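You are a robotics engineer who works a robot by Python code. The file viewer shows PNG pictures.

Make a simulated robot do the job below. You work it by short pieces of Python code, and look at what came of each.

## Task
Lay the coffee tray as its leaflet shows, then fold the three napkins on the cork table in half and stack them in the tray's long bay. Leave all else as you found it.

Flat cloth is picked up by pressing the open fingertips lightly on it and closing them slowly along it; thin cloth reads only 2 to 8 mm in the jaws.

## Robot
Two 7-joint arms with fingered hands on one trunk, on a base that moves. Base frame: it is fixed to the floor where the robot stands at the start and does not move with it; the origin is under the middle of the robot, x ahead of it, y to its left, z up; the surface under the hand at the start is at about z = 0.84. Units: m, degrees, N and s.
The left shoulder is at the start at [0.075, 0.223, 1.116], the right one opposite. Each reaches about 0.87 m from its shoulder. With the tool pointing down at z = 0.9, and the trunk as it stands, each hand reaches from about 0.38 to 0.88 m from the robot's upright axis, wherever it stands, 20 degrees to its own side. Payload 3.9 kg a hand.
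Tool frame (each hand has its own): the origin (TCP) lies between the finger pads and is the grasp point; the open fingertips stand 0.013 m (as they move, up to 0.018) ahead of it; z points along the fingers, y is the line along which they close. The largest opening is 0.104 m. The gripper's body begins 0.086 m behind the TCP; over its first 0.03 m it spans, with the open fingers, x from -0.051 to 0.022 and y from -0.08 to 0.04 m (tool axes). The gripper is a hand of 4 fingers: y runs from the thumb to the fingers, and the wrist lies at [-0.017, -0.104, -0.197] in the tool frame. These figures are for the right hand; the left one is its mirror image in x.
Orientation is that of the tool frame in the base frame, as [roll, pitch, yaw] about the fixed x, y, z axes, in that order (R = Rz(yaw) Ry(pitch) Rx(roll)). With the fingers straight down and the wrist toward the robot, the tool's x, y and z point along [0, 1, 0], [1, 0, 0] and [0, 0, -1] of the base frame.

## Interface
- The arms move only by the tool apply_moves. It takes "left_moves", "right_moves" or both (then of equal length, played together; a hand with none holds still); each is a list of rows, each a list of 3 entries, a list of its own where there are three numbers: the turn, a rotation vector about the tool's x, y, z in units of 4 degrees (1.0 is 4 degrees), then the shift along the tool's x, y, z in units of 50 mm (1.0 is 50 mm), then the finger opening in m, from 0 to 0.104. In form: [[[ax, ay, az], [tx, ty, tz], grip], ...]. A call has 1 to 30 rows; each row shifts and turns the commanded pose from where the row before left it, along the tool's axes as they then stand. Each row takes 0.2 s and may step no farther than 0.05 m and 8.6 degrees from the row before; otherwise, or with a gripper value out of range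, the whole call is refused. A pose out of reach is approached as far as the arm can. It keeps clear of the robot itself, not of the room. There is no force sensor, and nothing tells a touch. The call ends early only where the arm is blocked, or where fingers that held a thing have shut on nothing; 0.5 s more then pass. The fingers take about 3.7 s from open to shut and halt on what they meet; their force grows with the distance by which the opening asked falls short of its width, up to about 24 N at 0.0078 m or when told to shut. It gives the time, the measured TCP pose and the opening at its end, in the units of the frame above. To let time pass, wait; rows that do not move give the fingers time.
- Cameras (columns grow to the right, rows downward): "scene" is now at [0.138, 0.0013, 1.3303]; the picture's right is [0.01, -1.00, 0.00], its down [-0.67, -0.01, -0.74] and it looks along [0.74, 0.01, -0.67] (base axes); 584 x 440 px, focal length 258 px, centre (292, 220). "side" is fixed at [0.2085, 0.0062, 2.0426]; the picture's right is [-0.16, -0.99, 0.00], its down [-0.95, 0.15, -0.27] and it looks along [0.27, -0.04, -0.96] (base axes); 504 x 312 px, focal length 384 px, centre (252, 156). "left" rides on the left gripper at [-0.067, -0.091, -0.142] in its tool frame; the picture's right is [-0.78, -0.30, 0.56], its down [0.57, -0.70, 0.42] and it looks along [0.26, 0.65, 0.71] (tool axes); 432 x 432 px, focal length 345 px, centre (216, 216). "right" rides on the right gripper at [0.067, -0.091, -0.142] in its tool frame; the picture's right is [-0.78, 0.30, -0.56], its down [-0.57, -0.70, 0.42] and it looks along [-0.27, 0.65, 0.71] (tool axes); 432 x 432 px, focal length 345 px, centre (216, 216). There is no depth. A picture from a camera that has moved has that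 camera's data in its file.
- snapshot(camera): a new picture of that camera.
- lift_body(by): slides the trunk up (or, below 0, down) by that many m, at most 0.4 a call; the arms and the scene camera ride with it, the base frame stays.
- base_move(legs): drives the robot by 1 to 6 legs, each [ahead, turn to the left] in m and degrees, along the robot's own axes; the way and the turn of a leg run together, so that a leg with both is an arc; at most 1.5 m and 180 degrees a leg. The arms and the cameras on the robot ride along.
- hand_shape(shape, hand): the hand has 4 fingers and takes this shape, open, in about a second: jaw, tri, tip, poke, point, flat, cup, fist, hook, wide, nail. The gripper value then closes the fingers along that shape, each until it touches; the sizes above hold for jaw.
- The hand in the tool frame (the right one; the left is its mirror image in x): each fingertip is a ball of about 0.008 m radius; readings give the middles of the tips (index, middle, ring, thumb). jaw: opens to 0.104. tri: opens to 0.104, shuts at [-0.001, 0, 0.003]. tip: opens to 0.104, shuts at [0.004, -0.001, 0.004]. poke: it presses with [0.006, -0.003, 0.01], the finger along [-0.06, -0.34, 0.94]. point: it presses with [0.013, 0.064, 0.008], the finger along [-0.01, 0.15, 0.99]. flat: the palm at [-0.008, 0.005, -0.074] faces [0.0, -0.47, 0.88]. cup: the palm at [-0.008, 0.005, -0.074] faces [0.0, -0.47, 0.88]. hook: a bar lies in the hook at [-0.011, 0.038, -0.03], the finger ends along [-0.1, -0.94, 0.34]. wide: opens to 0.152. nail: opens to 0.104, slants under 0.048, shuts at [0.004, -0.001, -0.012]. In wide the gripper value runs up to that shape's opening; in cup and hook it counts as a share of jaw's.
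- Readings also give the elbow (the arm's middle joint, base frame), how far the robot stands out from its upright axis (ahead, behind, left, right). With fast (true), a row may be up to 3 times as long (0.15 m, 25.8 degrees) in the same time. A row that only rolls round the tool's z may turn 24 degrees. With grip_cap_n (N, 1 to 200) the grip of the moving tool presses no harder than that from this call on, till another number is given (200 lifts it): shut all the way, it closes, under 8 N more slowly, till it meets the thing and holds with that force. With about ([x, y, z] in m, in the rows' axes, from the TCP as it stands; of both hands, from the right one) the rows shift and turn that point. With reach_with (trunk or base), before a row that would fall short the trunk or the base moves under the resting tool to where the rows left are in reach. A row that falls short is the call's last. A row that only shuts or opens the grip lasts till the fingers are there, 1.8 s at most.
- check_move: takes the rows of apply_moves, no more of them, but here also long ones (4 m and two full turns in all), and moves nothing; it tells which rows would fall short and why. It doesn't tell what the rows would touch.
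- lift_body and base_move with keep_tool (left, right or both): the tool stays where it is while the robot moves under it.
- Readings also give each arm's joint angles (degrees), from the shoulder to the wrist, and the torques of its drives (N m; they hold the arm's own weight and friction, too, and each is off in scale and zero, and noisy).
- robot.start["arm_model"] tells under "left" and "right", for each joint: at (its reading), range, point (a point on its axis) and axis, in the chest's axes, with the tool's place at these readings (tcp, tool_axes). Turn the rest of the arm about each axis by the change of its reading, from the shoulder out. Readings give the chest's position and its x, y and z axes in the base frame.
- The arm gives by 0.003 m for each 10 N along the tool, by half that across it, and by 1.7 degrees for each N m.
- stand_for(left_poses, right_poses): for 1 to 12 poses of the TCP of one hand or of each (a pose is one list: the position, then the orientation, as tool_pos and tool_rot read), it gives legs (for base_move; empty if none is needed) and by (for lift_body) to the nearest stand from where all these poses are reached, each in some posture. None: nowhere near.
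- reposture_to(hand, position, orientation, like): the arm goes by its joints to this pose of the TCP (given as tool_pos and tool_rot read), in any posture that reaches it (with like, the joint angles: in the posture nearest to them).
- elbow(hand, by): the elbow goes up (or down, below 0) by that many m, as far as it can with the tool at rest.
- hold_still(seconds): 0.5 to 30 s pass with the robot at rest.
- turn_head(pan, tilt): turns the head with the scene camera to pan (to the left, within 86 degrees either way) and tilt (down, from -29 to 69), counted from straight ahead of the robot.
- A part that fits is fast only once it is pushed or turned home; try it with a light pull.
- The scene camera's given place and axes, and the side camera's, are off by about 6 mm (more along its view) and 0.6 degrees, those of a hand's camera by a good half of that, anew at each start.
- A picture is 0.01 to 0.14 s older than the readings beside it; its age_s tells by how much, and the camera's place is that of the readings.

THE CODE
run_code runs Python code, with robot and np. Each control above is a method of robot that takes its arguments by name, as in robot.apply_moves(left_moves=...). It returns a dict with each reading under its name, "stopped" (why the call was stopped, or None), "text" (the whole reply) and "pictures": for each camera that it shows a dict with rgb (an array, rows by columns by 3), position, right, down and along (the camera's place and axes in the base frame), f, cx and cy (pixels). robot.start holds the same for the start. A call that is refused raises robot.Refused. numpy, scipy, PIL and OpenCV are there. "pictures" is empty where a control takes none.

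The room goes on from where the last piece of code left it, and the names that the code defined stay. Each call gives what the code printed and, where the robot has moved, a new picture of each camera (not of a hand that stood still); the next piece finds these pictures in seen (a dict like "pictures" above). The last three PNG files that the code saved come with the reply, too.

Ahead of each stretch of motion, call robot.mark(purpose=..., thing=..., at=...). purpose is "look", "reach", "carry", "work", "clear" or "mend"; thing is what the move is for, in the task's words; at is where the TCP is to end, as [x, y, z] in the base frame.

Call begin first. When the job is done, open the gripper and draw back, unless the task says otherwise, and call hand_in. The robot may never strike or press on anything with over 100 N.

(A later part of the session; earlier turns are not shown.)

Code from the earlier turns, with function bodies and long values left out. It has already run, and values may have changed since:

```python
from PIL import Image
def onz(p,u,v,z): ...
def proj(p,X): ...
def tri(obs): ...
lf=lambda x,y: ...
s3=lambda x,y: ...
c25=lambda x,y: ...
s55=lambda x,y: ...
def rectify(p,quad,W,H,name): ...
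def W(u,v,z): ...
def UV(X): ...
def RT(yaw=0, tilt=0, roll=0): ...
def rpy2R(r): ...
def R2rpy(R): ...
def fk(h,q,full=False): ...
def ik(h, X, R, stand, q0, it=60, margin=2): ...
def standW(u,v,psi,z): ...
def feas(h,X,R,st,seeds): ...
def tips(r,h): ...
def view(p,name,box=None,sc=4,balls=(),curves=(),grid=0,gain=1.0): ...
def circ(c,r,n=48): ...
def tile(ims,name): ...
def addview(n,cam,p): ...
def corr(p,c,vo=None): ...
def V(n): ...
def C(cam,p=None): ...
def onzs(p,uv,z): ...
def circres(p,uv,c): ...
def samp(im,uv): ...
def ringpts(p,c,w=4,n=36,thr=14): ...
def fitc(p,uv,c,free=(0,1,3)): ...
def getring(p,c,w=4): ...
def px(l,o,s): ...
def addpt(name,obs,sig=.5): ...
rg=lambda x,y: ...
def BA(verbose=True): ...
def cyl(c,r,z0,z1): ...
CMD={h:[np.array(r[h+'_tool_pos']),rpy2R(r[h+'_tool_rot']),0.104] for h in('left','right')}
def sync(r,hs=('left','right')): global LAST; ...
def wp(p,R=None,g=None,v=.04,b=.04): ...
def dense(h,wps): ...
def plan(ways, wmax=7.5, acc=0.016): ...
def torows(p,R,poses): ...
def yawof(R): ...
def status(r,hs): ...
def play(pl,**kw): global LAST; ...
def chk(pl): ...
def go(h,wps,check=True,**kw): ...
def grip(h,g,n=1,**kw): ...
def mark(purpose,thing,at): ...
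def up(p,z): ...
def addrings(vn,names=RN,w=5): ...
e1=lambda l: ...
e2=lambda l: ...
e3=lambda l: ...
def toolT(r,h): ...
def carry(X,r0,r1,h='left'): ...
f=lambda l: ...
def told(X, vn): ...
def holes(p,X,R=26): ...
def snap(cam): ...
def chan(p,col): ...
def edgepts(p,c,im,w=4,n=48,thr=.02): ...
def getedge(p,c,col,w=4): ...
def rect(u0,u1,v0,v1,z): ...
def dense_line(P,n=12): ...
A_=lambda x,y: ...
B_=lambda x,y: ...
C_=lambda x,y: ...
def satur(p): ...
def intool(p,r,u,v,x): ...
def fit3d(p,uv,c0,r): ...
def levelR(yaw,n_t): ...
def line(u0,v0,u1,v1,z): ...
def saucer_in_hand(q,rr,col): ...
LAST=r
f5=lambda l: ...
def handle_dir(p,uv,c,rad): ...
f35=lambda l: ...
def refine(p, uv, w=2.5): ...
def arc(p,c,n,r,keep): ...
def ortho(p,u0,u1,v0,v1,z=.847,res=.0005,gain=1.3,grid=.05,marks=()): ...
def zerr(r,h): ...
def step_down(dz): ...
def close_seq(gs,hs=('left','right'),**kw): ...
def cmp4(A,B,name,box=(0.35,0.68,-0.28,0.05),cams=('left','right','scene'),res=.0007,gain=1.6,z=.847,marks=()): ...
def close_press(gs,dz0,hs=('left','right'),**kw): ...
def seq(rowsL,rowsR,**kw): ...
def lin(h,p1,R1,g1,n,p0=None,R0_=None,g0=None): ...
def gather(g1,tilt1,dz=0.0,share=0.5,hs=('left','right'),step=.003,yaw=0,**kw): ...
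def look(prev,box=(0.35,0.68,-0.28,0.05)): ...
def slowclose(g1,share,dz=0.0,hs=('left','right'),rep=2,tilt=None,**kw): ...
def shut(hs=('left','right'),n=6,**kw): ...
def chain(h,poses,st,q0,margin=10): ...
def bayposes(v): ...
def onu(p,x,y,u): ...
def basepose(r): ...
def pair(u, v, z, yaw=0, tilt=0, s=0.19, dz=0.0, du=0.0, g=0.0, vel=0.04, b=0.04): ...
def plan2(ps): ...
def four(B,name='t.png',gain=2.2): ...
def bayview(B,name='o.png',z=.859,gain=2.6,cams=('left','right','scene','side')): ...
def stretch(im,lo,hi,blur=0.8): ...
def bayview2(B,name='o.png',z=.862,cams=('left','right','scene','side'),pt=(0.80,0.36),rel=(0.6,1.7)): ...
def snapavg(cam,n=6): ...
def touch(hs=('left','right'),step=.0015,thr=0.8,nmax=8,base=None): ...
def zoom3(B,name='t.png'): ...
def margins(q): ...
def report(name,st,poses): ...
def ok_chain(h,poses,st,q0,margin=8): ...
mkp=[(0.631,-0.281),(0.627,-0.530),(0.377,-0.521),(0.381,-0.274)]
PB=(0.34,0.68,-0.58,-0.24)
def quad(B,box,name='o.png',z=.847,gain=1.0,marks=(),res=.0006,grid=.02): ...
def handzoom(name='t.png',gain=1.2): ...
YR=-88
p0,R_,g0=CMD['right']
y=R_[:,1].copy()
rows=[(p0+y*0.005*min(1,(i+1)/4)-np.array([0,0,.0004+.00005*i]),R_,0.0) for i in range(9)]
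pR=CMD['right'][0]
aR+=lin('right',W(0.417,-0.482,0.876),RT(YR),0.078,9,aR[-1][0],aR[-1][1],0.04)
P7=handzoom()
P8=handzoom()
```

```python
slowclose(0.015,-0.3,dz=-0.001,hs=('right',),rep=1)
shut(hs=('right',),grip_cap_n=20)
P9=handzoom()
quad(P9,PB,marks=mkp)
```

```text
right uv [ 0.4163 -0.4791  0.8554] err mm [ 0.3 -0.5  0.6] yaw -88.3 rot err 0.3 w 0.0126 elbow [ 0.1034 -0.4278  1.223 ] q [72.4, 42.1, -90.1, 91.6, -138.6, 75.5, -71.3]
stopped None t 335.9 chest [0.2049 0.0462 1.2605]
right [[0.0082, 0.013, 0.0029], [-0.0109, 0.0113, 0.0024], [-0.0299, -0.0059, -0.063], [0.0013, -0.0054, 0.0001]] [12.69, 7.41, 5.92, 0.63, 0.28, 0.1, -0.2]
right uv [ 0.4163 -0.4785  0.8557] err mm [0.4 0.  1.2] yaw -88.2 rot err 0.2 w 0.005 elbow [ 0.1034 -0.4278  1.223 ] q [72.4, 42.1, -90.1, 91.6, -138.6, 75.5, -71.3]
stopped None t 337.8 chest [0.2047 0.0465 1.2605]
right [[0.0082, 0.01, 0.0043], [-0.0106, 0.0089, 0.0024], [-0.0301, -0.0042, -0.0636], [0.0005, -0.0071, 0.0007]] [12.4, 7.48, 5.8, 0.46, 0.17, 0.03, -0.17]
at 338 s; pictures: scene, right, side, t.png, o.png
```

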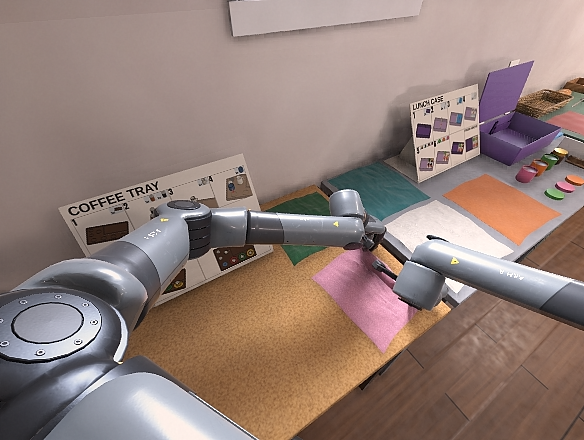

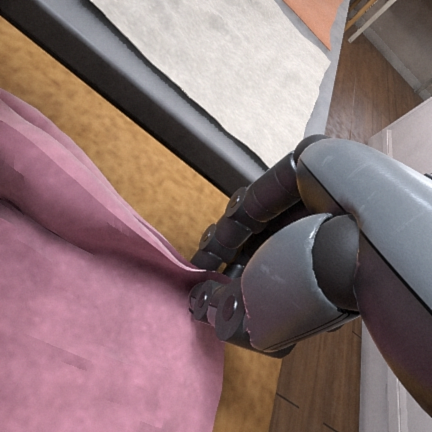

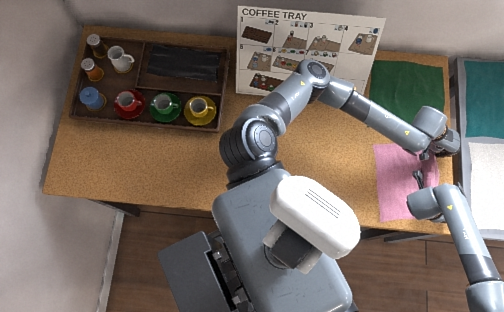

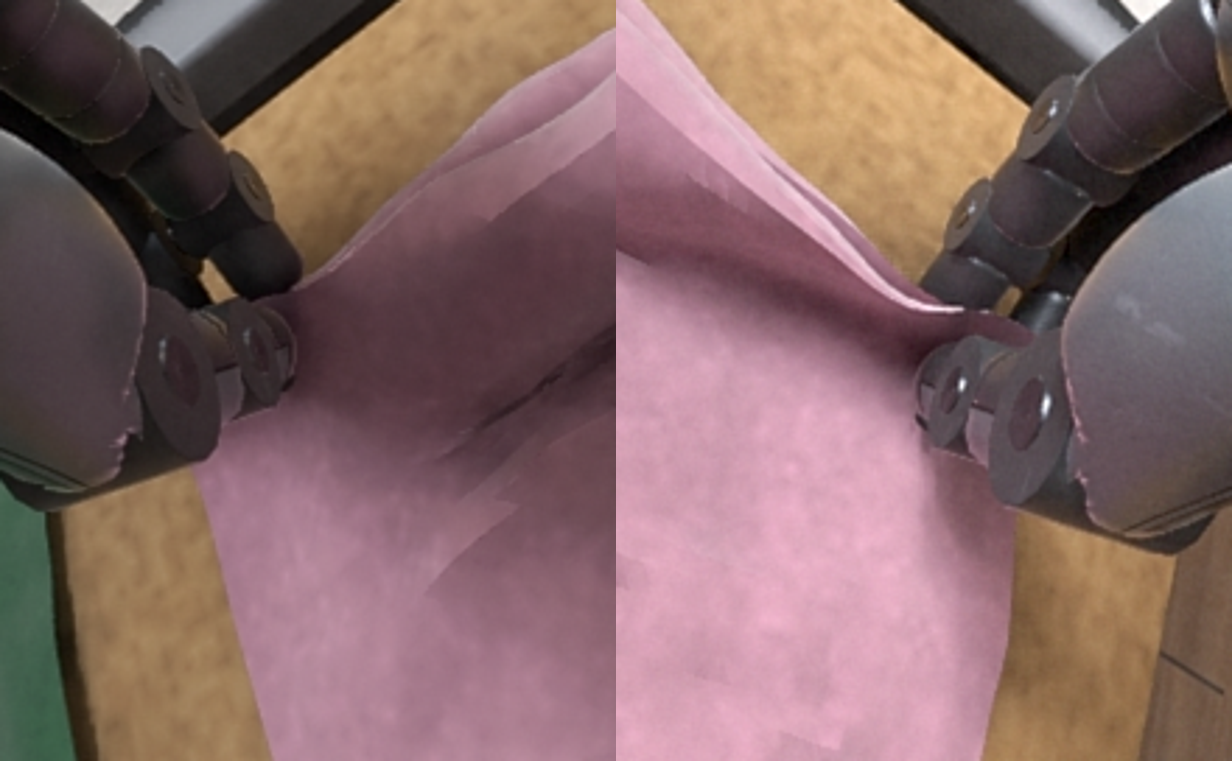

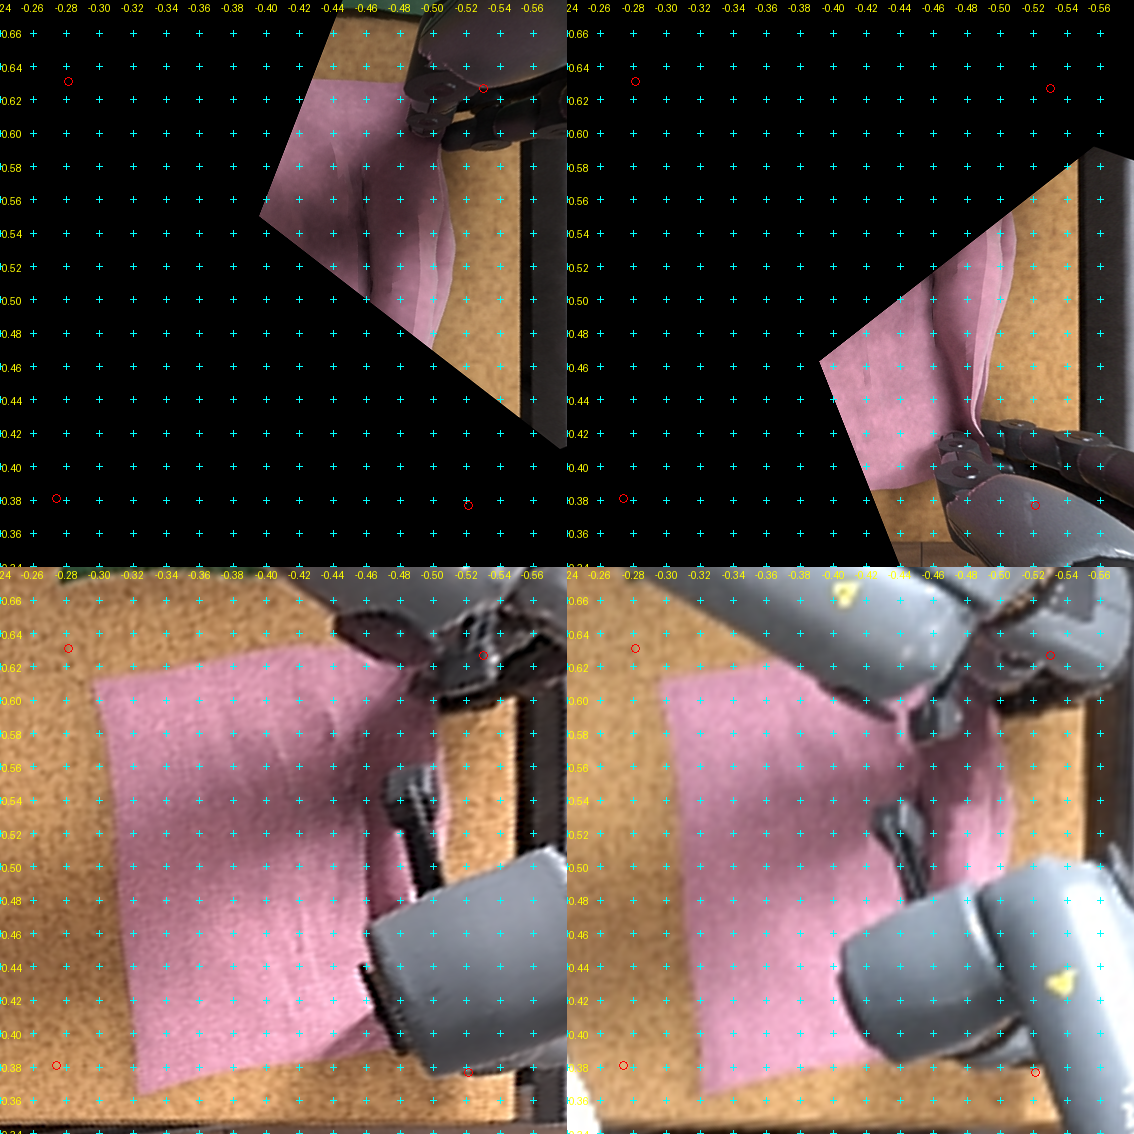

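```python
mark('carry','pink napkin',W(0.86,0.45,0.89))
def pairY(u,v,z,yaw,s=0.187,dz=0.0,vel=.03,b=.04,dyawR=0.0,du=0.0,g=0.0,tilt=0):
    a,b_=pair(u,v,z,yaw,tilt,s=s,dz=dz,vel=vel,b=b,du=du,g=g);b_['R']=RT(yaw+dyawR,tilt);return a,b_
pl=plan2([pairY(0.506,-0.475,0.925,-89,s=0.184,dz=-.025,vel=.018,b=.02,dyawR=2),pairY(0.495,-0.41,1.02,-86,dz=-.03,dyawR=2),pairY(0.478,-0.375,1.16,-80,dz=-.03,dyawR=2)])
print(len(pl['left']))
if chk(pl): r=play(pl)
```

```text
14
left uv [ 0.5703 -0.3591  1.1589] err mm [ 0.2 -0.4 -1.1] yaw -80.0 rot err 0.3 w 0.004 elbow [0.7271 0.0486 1.2649] q [62.9, 69.5, -47.2, 130.1, 66.5, -76.5, 52.9]
right uv [ 0.3875 -0.3917  1.1303] err mm [ 1.5 -0.5  0.3] yaw -78.2 rot err 0.2 w 0.005 elbow [ 0.0336 -0.4215  1.3589] q [94.2, 63.5, -72.4, 120.7, -109.6, 93.8, -84.1]
stopped None t 341.0 chest [0.2051 0.0461 1.2574]
at 341 s; pictures: scene, right, left, side
```

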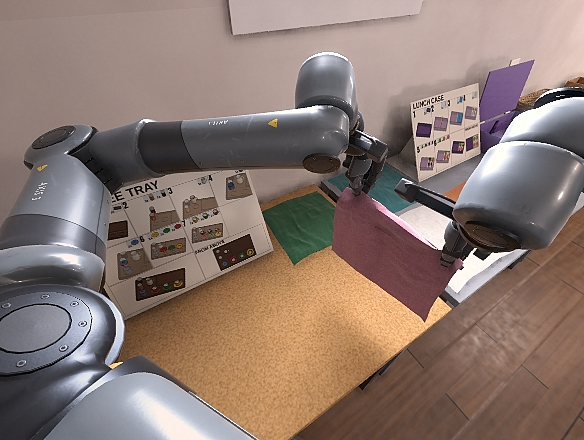

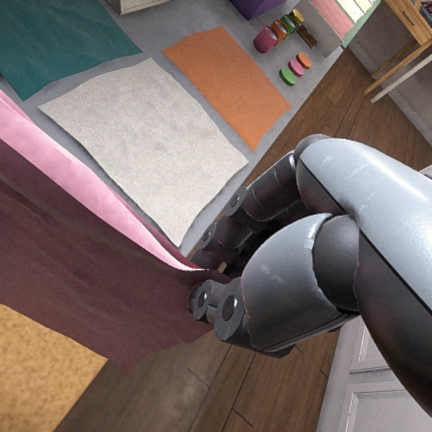

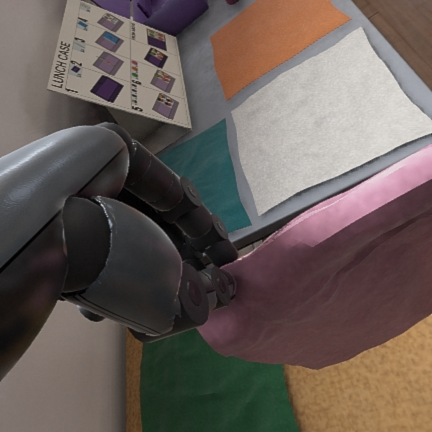

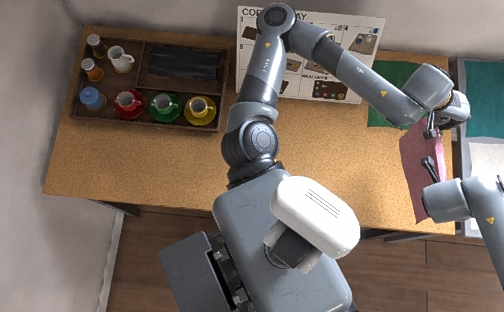

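```python
r=robot.base_move(legs=[[0.0,75.0]]);sync(r)
print(r['stopped'],basepose(r));status(r,('left','right'))
pl=plan2([pairY(0.745,0.33,1.15,0,dz=-.03,b=.05,dyawR=2),pairY(0.895,0.36,1.09,0,dz=-.03,vel=.025,dyawR=2)])
if chk(pl): r=play(pl)
K1={k:snap(k) for k in ['left','right','scene','side']}
four(K1,gain=1.6)
```

```text
None (np.float64(0.20514240068528686), np.float64(0.04299448151887903), np.float64(16.6))
left uv [0.691  0.2931 1.159 ] err mm [0. 0. 0.] yaw -5.1 rot err 0.0 w 0.004 elbow [0.3375 0.5513 1.2652] q [62.8, 69.6, -47.1, 130.2, 66.6, -76.5, 52.8]
right uv [0.675  0.1081 1.1297] err mm [0. 0. 0.] yaw -3.3 rot err 0.0 w 0.0044 elbow [ 0.6125 -0.2407  1.3579] q [94.1, 63.4, -72.4, 120.7, -109.6, 93.8, -84.0]
stopped None t 346.1 chest [0.2054 0.0456 1.2575]
left uv [0.8949 0.4538 1.0891] err mm [-0.1  0.3 -0.9] yaw -0.3 rot err 0.5 w 0.004 elbow [0.4407 0.4784 1.239 ] q [71.5, 45.1, -54.9, 66.0, 68.3, -61.3, 17.8]
right uv [0.894  0.2684 1.0601] err mm [-1.   1.9  0.1] yaw 2.1 rot err 0.2 w 0.0044 elbow [ 0.6313 -0.0545  1.2921] q [91.3, 23.7, -76.9, 48.0, -117.2, 70.0, -117.6]
stopped None t 349.9 chest [0.2054 0.0465 1.2573]
at 351 s; pictures: scene, right, left, side, t.png
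```

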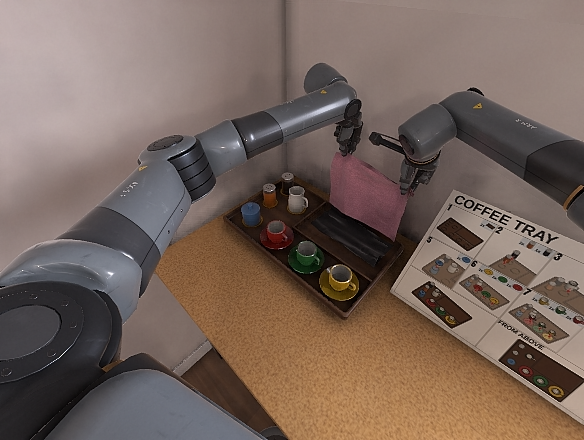

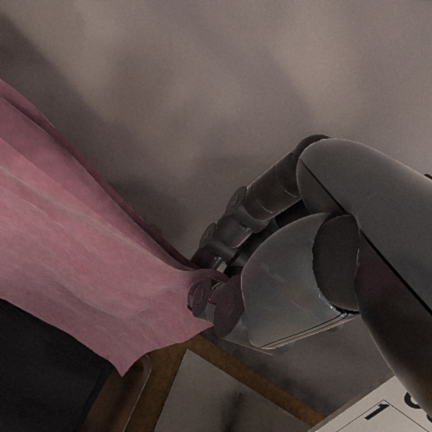

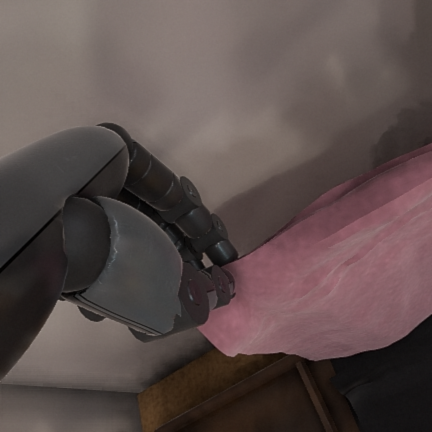

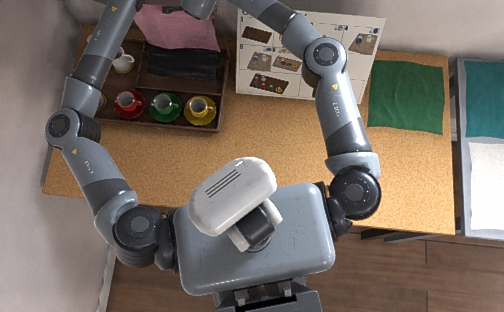

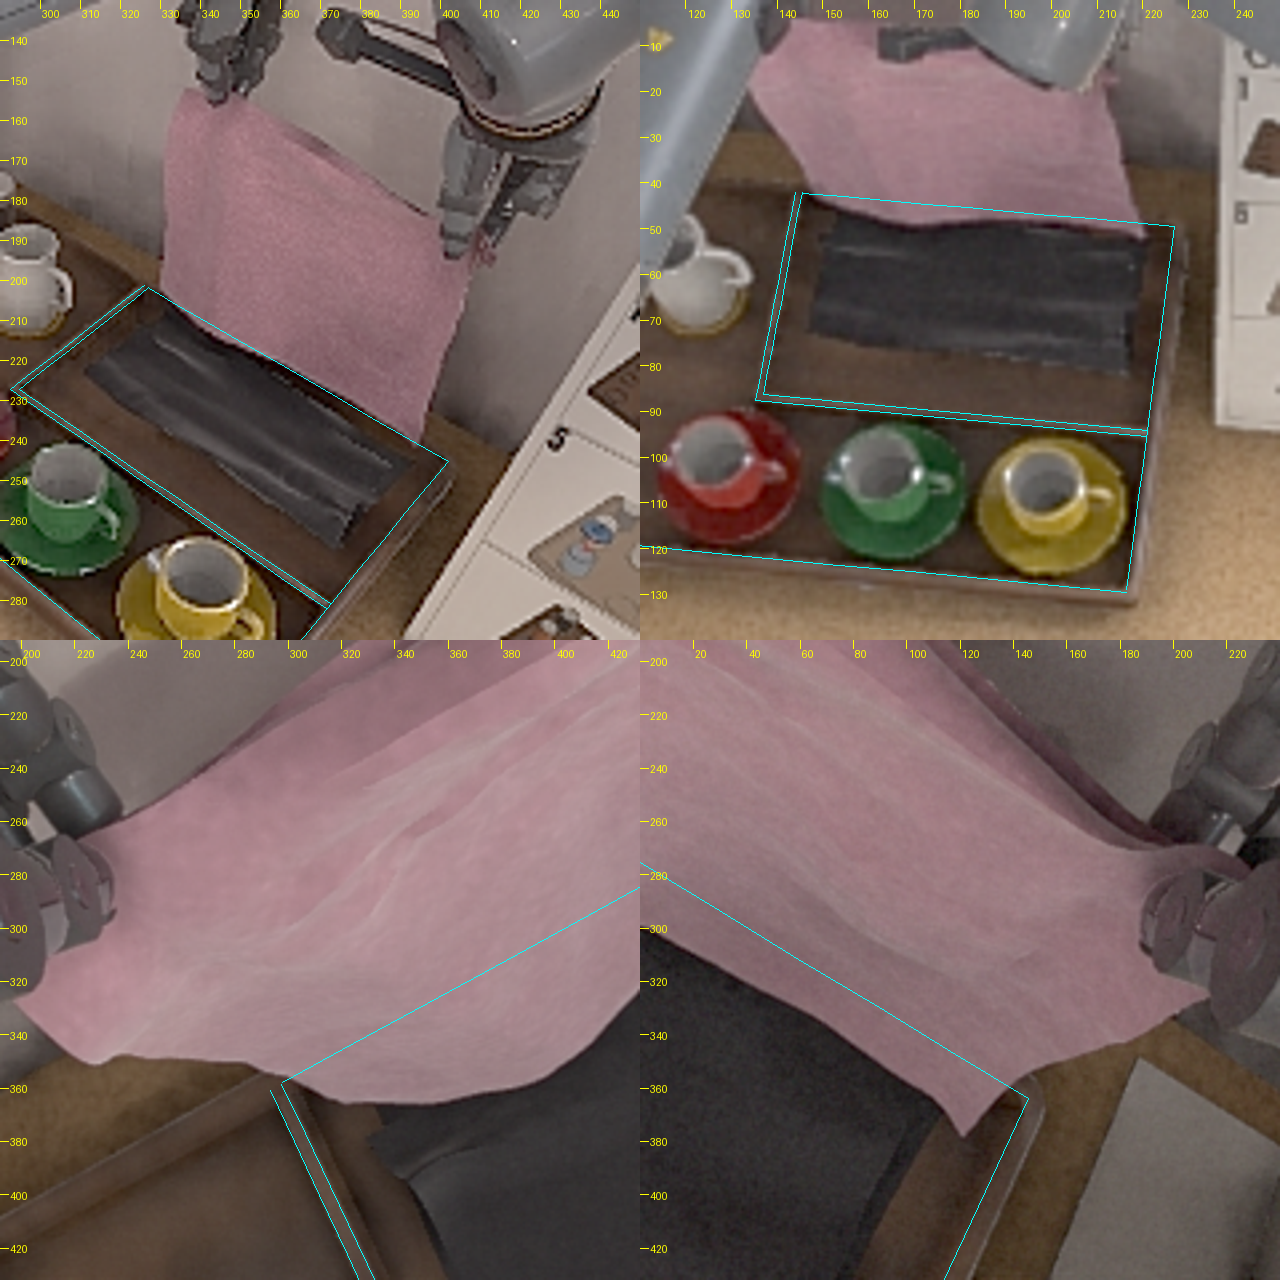

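```python
X,e=tri([(K1['scene'],330,201.5),(K1['left'],315,364),(K1['side'],148,42.5)]);print('BL',UV(X),e)
X,e=tri([(K1['scene'],394,242),(K1['right'],121.5,378.5),(K1['side'],220.5,52)]);print('BR',UV(X),e)
# lower edge: match left-camera outline points with the scene outline
sc=np.array([(330,201.5),(335,206.5),(340,211),(345,214),(350,216.5),(355,218.5),(362,222),(370,226.5),(380,232.5),(388,237.5),(394,242)])
def edge3d(p,pts,q,poly):
    out=[]
    for x,y in pts:
        best=None
        for z in np.arange(0.86,0.94,0.001):
            X=onz(p,x,y,z);s=proj(q,X)
            d=min(np.linalg.norm(s-(a+np.clip((s-a)@(b-a)/((b-a)@(b-a)),0,1)*(b-a))) for a,b in zip(poly[:-1],poly[1:]))
            if best is None or d<best[0]: best=(d,X)
        out.append(np.round(np.r_[UV(best[1]),best[0]],4))
    return out
for o in edge3d(K1['left'],[(330,366),(352,366),(375,362),(395,356),(415,340),(431,324)],K1['scene'],sc): print(o)
for o in edge3d(K1['right'],[(1,301),(35,319),(70,338),(110,364)],K1['scene'],sc): print(o)
```

```text
BL [0.8843 0.4791 0.8971] [[-0.3, -0.3], [-0.6, -0.7], [0.5, 0.3]]
BR [0.8775 0.2356 0.8879] [[0.0, 0.3], [2.5, -0.7], [-0.6, 0.2]]
[0.8749 0.4657 0.904  0.0271]
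[0.8663 0.4481 0.908  0.0545]
[0.8612 0.4302 0.908  0.0038]
[0.8586 0.4143 0.908  0.0604]
[0.8628 0.3948 0.904  0.0876]
[0.8684 0.3776 0.9    0.0939]
[0.88   0.3528 0.892  0.019 ]
[0.8813 0.3244 0.891  0.0505]
[0.8828 0.2928 0.889  0.0168]
[0.8813 0.2522 0.888  0.006 ]
at 351 s; pictures: none, as the robot has not moved
```

```python
mark('work','pink napkin',W(0.866,0.459,0.892))
pl=plan2([pairY(0.904,0.365,1.057,0,dz=-.023,vel=.012,b=.012,dyawR=2),pairY(0.868,0.365,1.037,0,dz=-.024,vel=.015,b=.02,dyawR=2),pairY(0.797,0.365,0.958,0,dz=-.025,vel=.018,dyawR=2)])
if chk(pl): r=play(pl)
K2={k:snap(k) for k in ['left','right','scene','side']}
bayview(K2,z=.864,gain=1.6)
```

```text
left uv [0.7976 0.4586 0.9576] err mm [ 0.6  0.1 -0.4] yaw -0.1 rot err 0.3 w 0.004 elbow [0.3457 0.5329 1.1821] q [49.1, 58.6, -56.0, 92.1, 55.5, -50.1, 31.3]
right uv [0.7973 0.272  0.9327] err mm [ 0.3  0.5 -0.3] yaw 1.9 rot err 0.2 w 0.0044 elbow [ 0.6338 -0.0643  1.2489] q [84.0, 23.2, -85.9, 66.8, -126.4, 69.4, -94.2]
stopped None t 354.5 chest [0.2053 0.0463 1.2575]
at 355 s; pictures: scene, right, left, side, o.png
```

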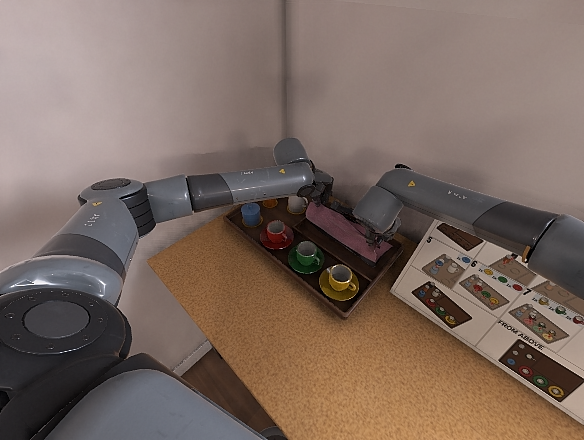

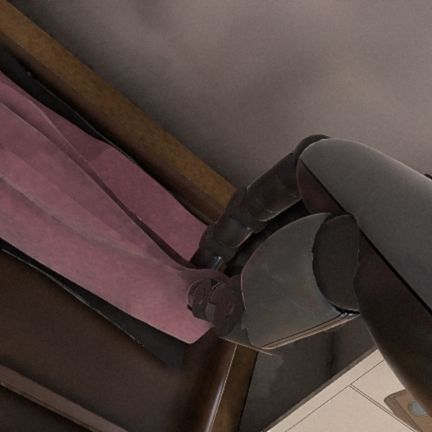

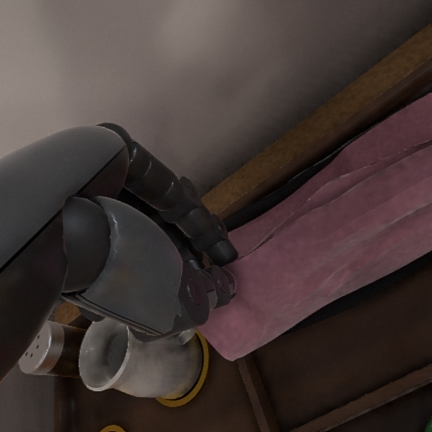

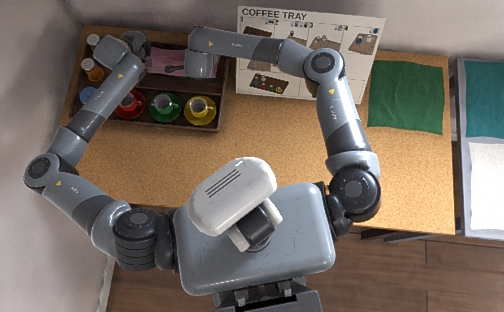

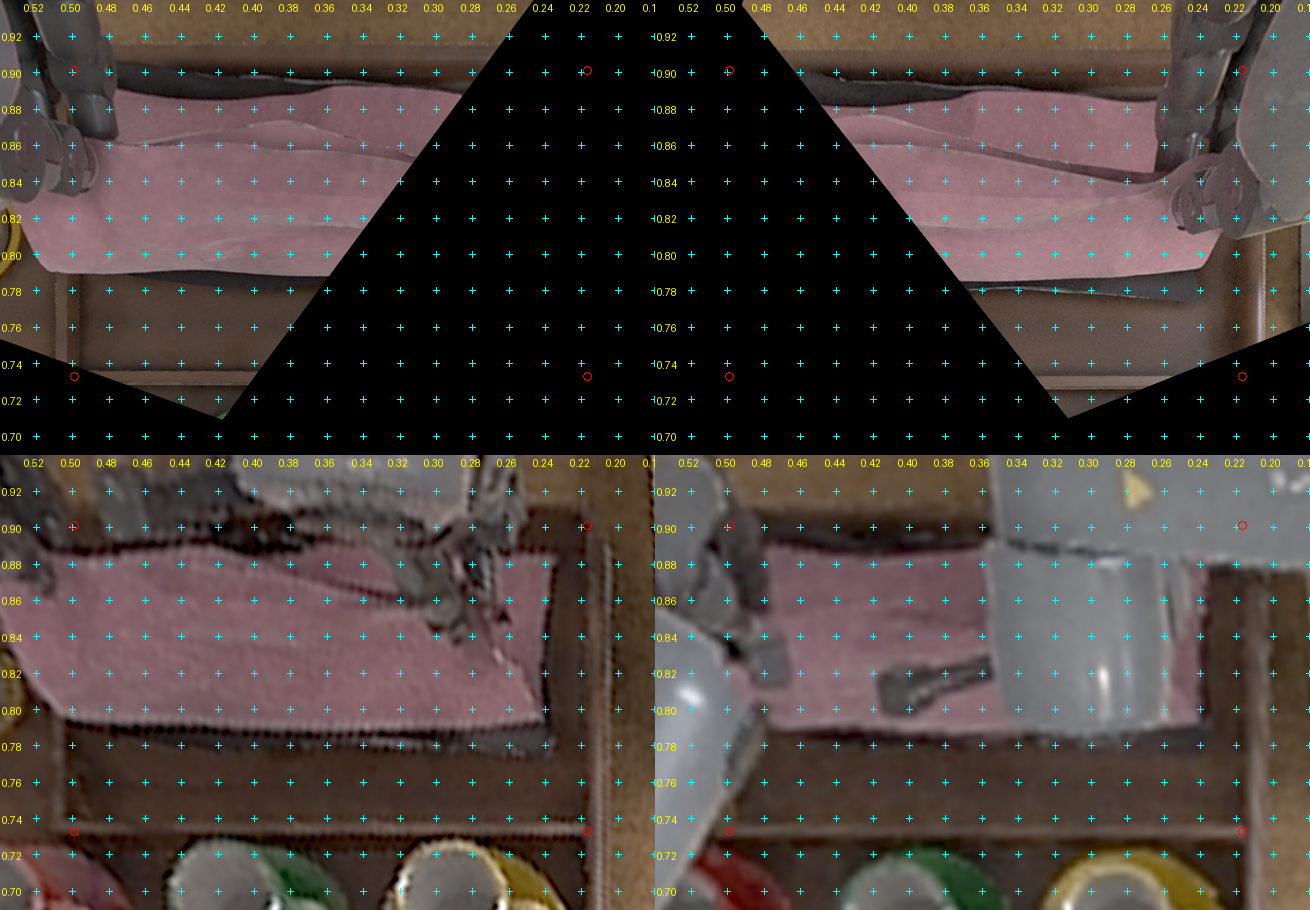

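```python
pl=plan({'left':[wp(W(0.800,0.458,0.938),RT(0),0.0,v=.012,b=.012),wp(W(0.835,0.456,0.912),RT(0),0.0,v=.014,b=.02),wp(W(0.866,0.455,0.894),RT(0),0.0,v=.012)],
         'right':[wp(W(0.800,0.271,0.917),RT(2),0.0,v=.012,b=.012),wp(W(0.830,0.269,0.903),RT(2),0.0,v=.014,b=.02),wp(W(0.856,0.268,0.893),RT(2),0.0,v=.012)]})
if chk(pl): r=play(pl)
K3={k:snap(k) for k in ['left','right','scene','side']}
bayview(K3,z=.866,gain=1.6)
```

```text
left uv [0.8671 0.4542 0.8943] err mm [ 1.1 -0.8  0.3] yaw -0.1 rot err 0.3 w 0.004 elbow [0.4154 0.4727 1.1541] q [55.3, 40.4, -60.2, 64.0, 57.7, -43.1, 21.3]
right uv [0.856  0.2683 0.8934] err mm [-0.   0.3  0.4] yaw 1.9 rot err 0.2 w 0.0042 elbow [ 0.6217 -0.0426  1.2189] q [80.0, 16.9, -85.5, 47.9, -125.9, 59.9, -104.3]
stopped None t 356.8 chest [0.2055 0.0463 1.2575]
at 357 s; pictures: scene, right, left, side, o.png
```

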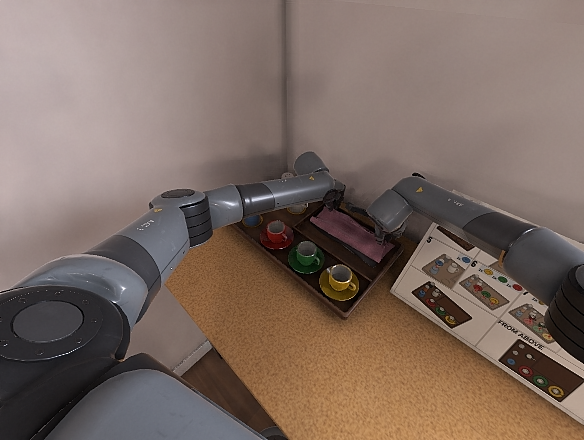

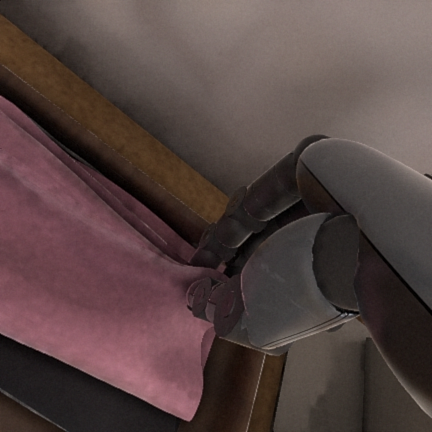

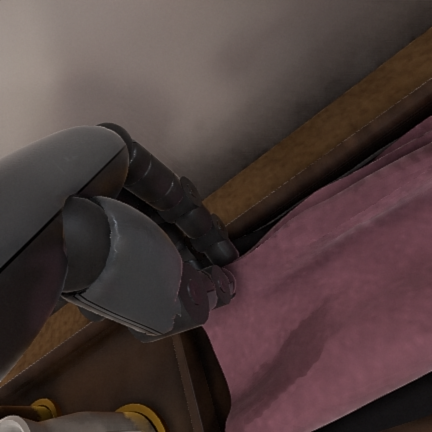

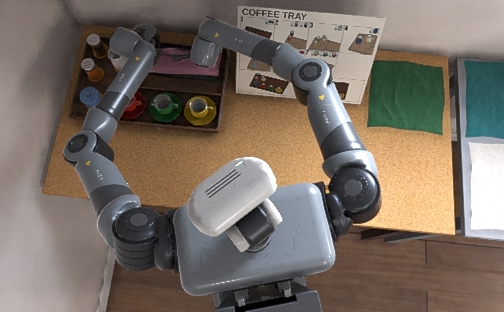

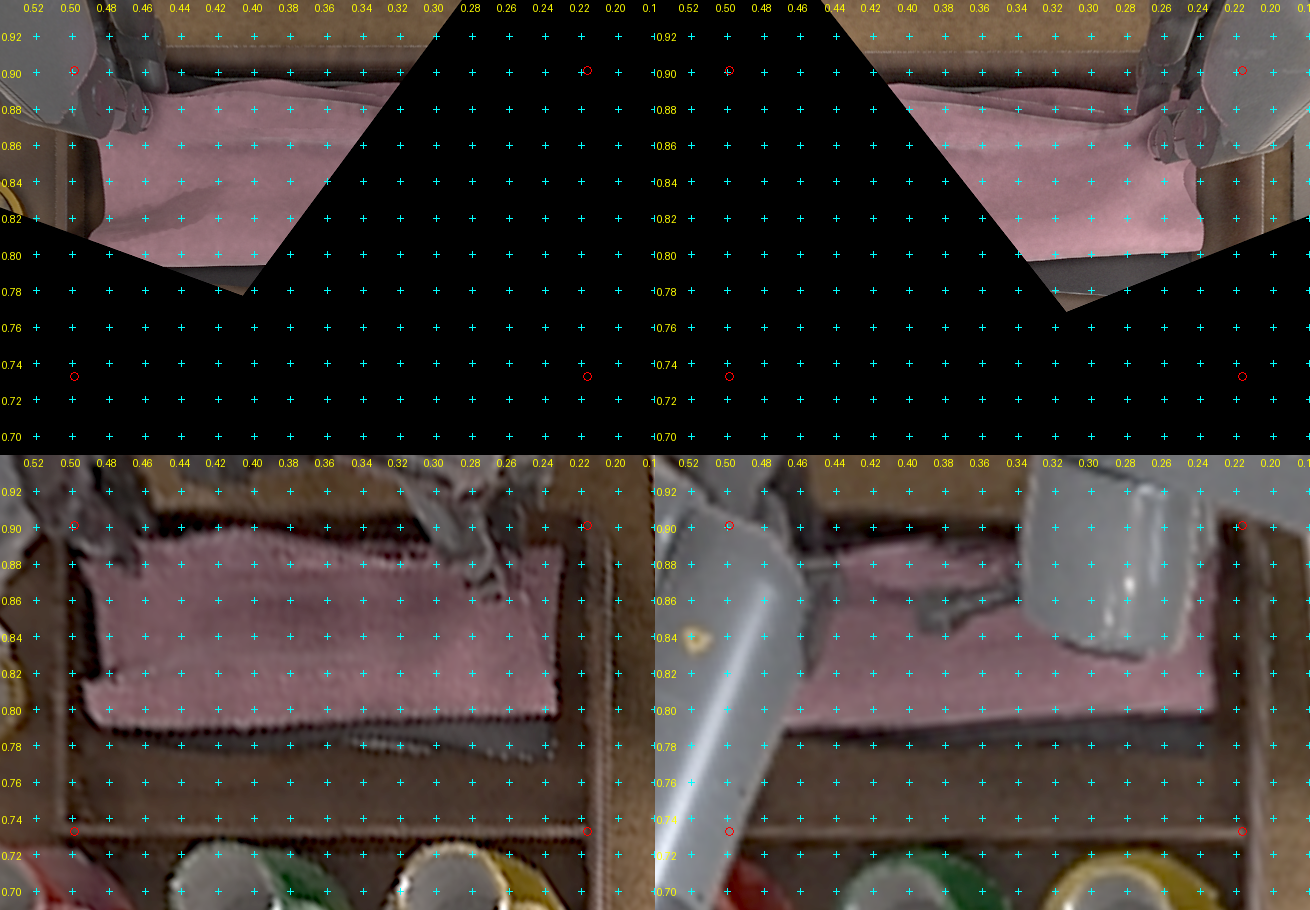

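```python
mark('clear','pink napkin',W(0.879,0.455,0.90))
pl={h:lin(h,CMD[h][0]+W(0.012,0,0.006),CMD[h][1],0.05,8,g0=0.02) for h in ('left','right')}
try: r=play(pl)
except RuntimeError as e: print(e)
K4={k:snapavg(k,3) for k in ['left','right','scene','side']}
bayview(K4,z=.866,gain=1.6);bayview2(K4,'o2.png',z=.866,rel=(0.65,1.35))
```

```text
left uv [0.8788 0.4555 0.9001] err mm [0.8 0.5 0.1] yaw -0.1 rot err 0.2 w 0.0481 elbow [0.4276 0.4615 1.159 ] q [57.6, 38.0, -60.3, 59.4, 59.6, -43.6, 18.7]
right uv [0.8682 0.2676 0.8994] err mm [ 0.2 -0.4  0.4] yaw 1.8 rot err 0.2 w 0.0487 elbow [ 0.6207 -0.0387  1.2199] q [80.3, 16.3, -84.7, 44.8, -124.9, 59.0, -107.0]
stopped None t 359.0 chest [0.2054 0.0463 1.2575]
at 359 s; pictures: scene, right, left, side, o.png, o2.png
```

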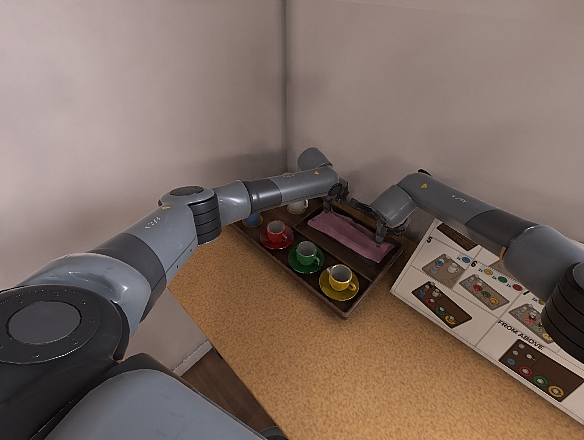

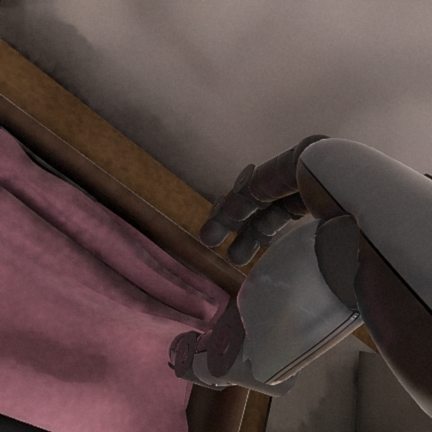

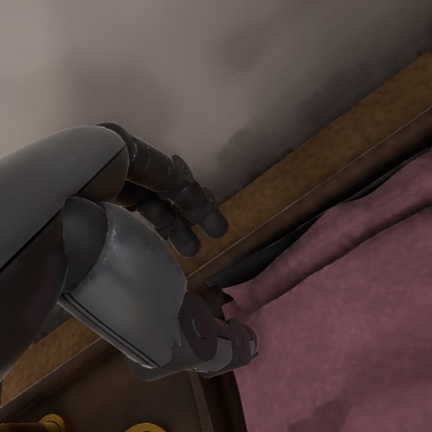

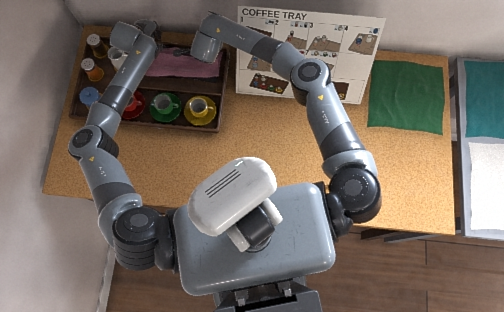

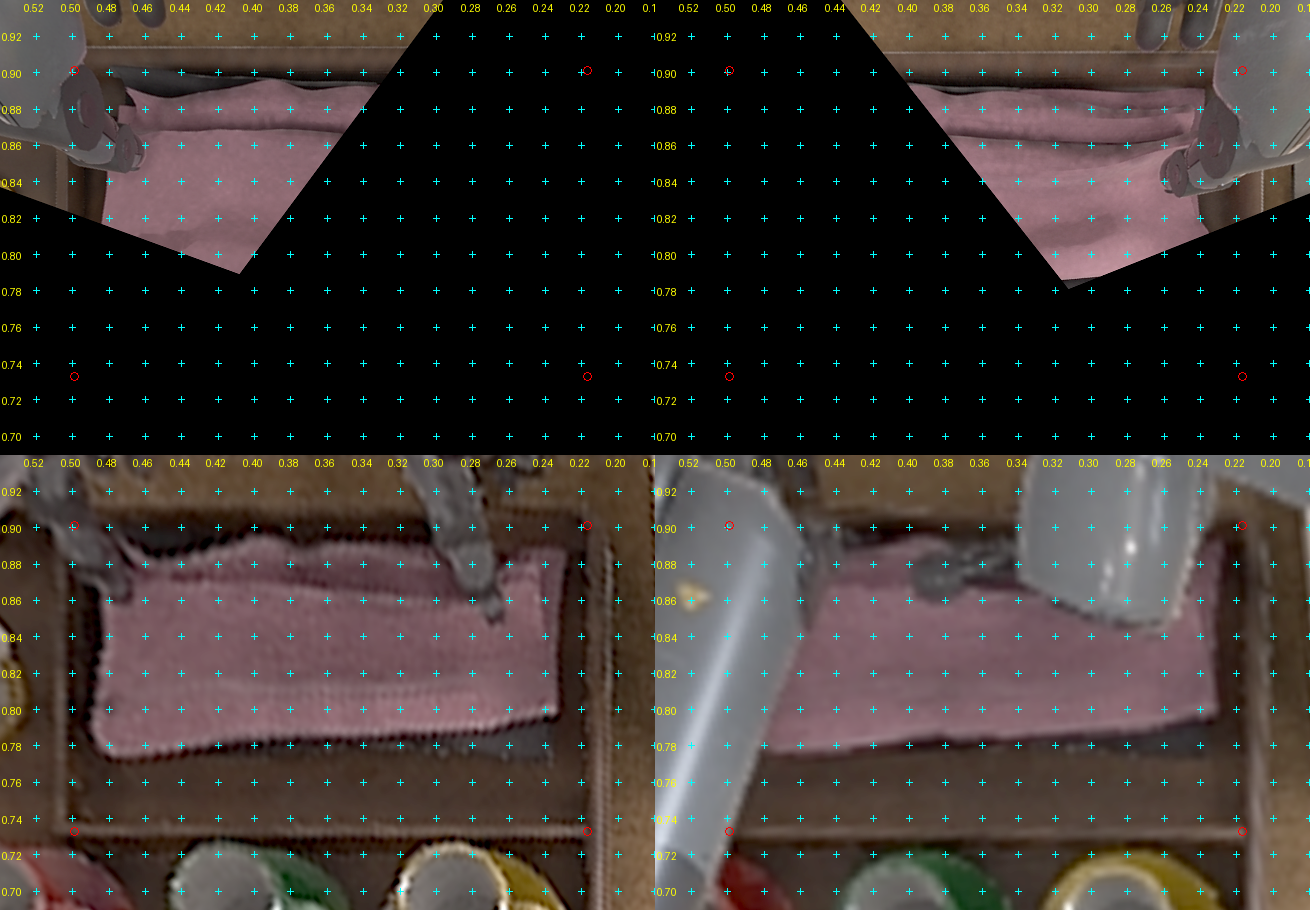

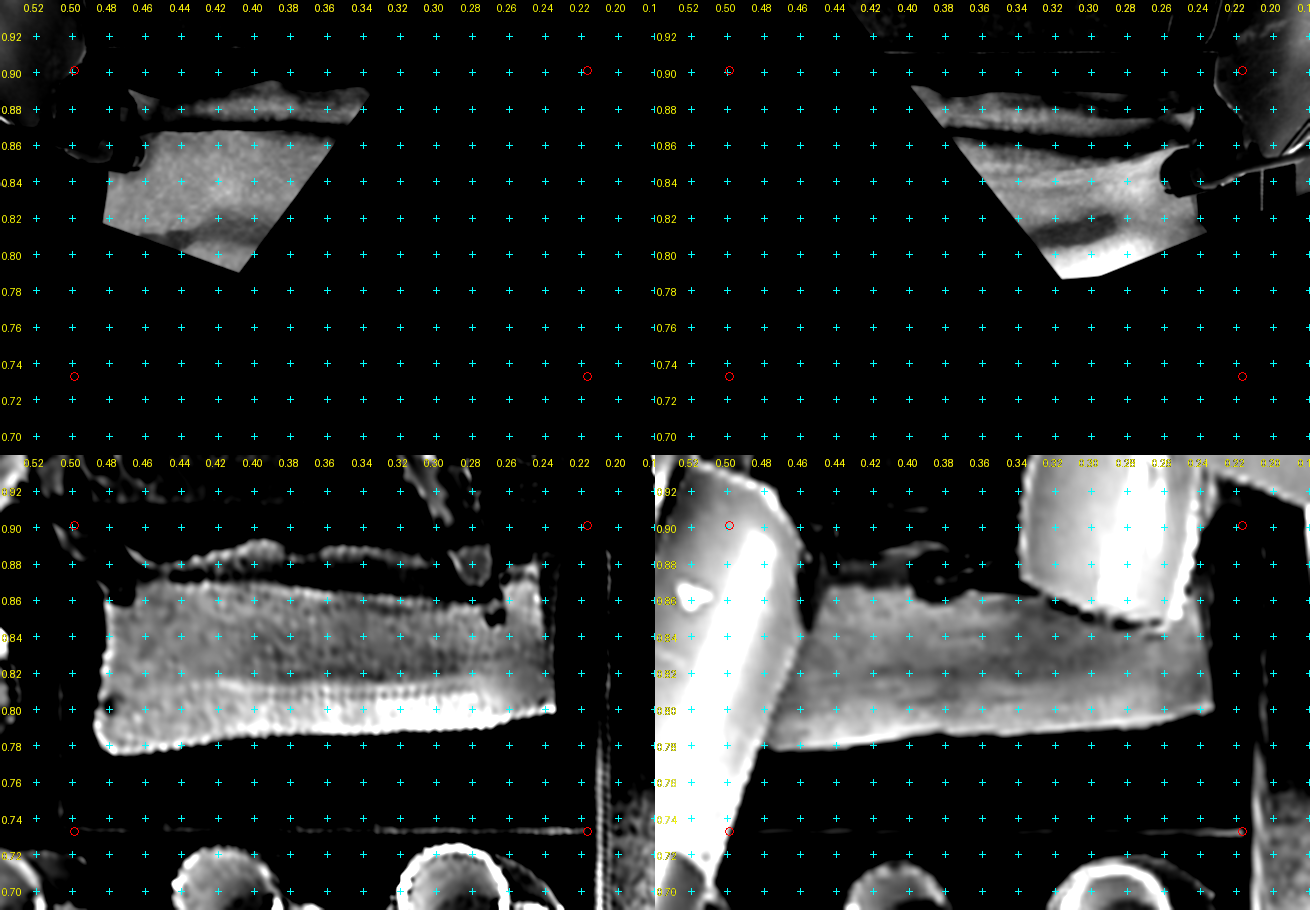

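```python
def zoom4(B,name='t.png',g=1.7):
    a=view(B['scene'],None,(298,200,408,278),700/110,gain=g,grid=10)
    b=view(B['side'],None,(130,30,240,108),700/110,gain=g,grid=10)
    c=view(B['left'],None,(160,120,432,432),700/272,gain=g)
    d=view(B['right'],None,(0,120,272,432),700/272,gain=g)
    im=Image.new('RGB',(1400,a.height+c.height));im.paste(a,(0,0));im.paste(b,(700,0));im.paste(c,(0,a.height));im.paste(d,(700,a.height));im.save(name)
zoom4(K4)
```

```text
at 359 s; pictures: t.png
```

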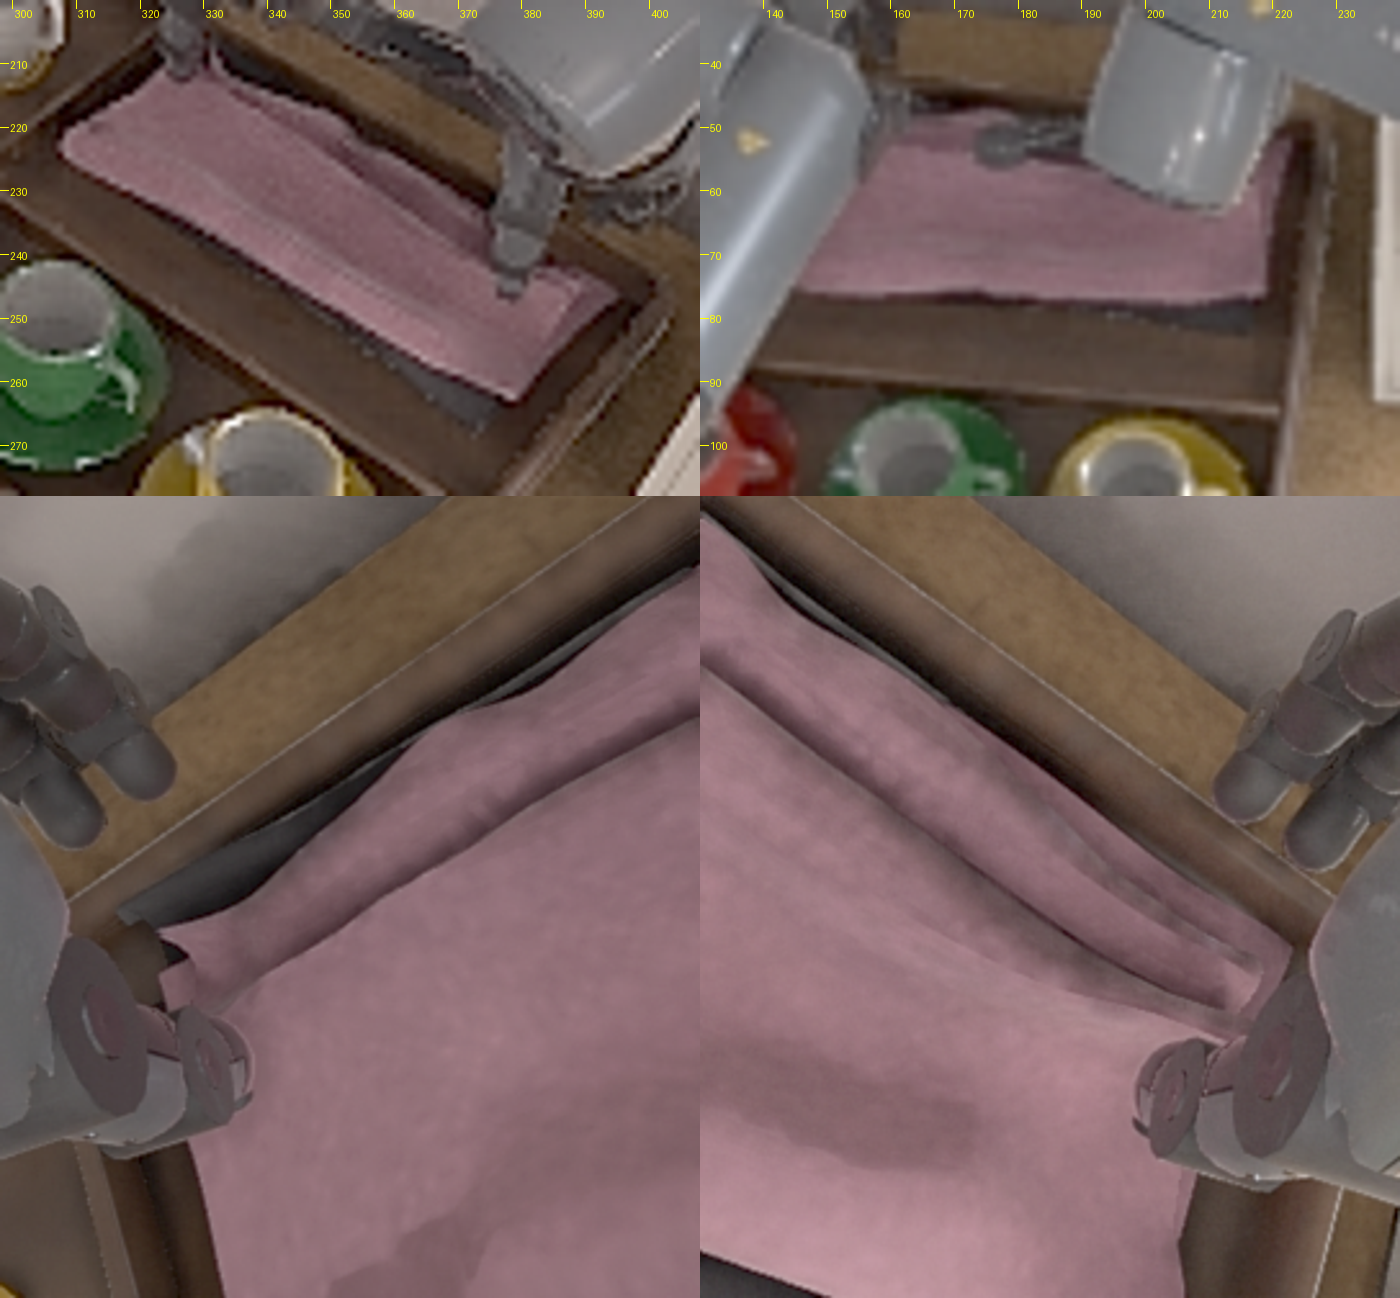

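```python
mark('work','pink napkin',W(0.83,0.455,0.877))
sync(LAST)
pl={}
for h,v in (('left',0.453),('right',0.268)):
    a=lin(h,W(0.859,v,0.902),RT(0 if h=='left' else 2),0.012,7,g0=0.035)
    b=lin(h,W(0.859,v,0.8795),a[-1][1],0.012,4,a[-1][0],a[-1][1],0.012)
    pl[h]=a+b
r=play(pl,grip_cap_n=200)
print(LAST['left_joint torques'],LAST['right_joint torques'])
zb=touch(nmax=6,base={'left':0.2,'right':0.3},thr=0.9)
K5={k:snapavg(k,2) for k in ['left','right','scene','side']}
zoom4(K5)
```

```text
left uv [0.8593 0.4525 0.8799] err mm [ 0.3 -0.5  0.4] yaw 0.0 rot err 0.4 w 0.0115 elbow [0.4095 0.4754 1.1499] q [54.2, 41.2, -61.9, 65.3, 56.5, -41.4, 23.3]
right uv [0.8592 0.2683 0.8793] err mm [ 0.2  0.3 -0.2] yaw 1.9 rot err 0.2 w 0.0111 elbow [ 0.6183 -0.0363  1.2108] q [79.1, 15.2, -85.9, 44.8, -126.1, 58.1, -104.9]
stopped None t 361.6 chest [0.2052 0.0462 1.2567]
[17.73, 6.03, 8.79, 2.26, -0.96, 0.51, 0.05] [16.21, 7.82, 4.69, -1.42, 0.22, -0.25, -0.12]
{'left': (0.879, np.float64(0.8), [17.75, 5.25, 8.93, 1.59]), 'right': (0.878, np.float64(-0.3), [16.08, 6.86, 4.98, -1.27])} None
{'left': (0.8766, np.float64(-0.1), [18.04, 5.22, 9.11, 1.44]), 'right': (0.8766, np.float64(-0.2), [15.89, 7.15, 4.62, -1.2])} None
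{'left': (0.8755, np.float64(0.3), [17.51, 5.58, 8.87, 1.54]), 'right': (0.8754, np.float64(0.1), [16.07, 6.73, 5.04, -1.36])} None
{'left': (0.8737, np.float64(-0.0), [17.31, 5.87, 8.95, 1.61]), 'right': (0.8741, np.float64(0.3), [16.13, 8.01, 4.46, -0.82])} None
{'left': (0.8731, np.float64(0.9), [16.98, 5.35, 8.14, 1.6]), 'right': (0.8729, np.float64(0.6), [15.75, 7.18, 4.7, -1.17])} None
{'left': (0.8723, np.float64(1.6), [16.01, 5.28, 7.67, 1.91]), 'right': (0.8721, np.float64(1.3), [15.74, 7.45, 4.58, -0.9])} None
at 366 s; pictures: scene, right, left, side, t.png
```

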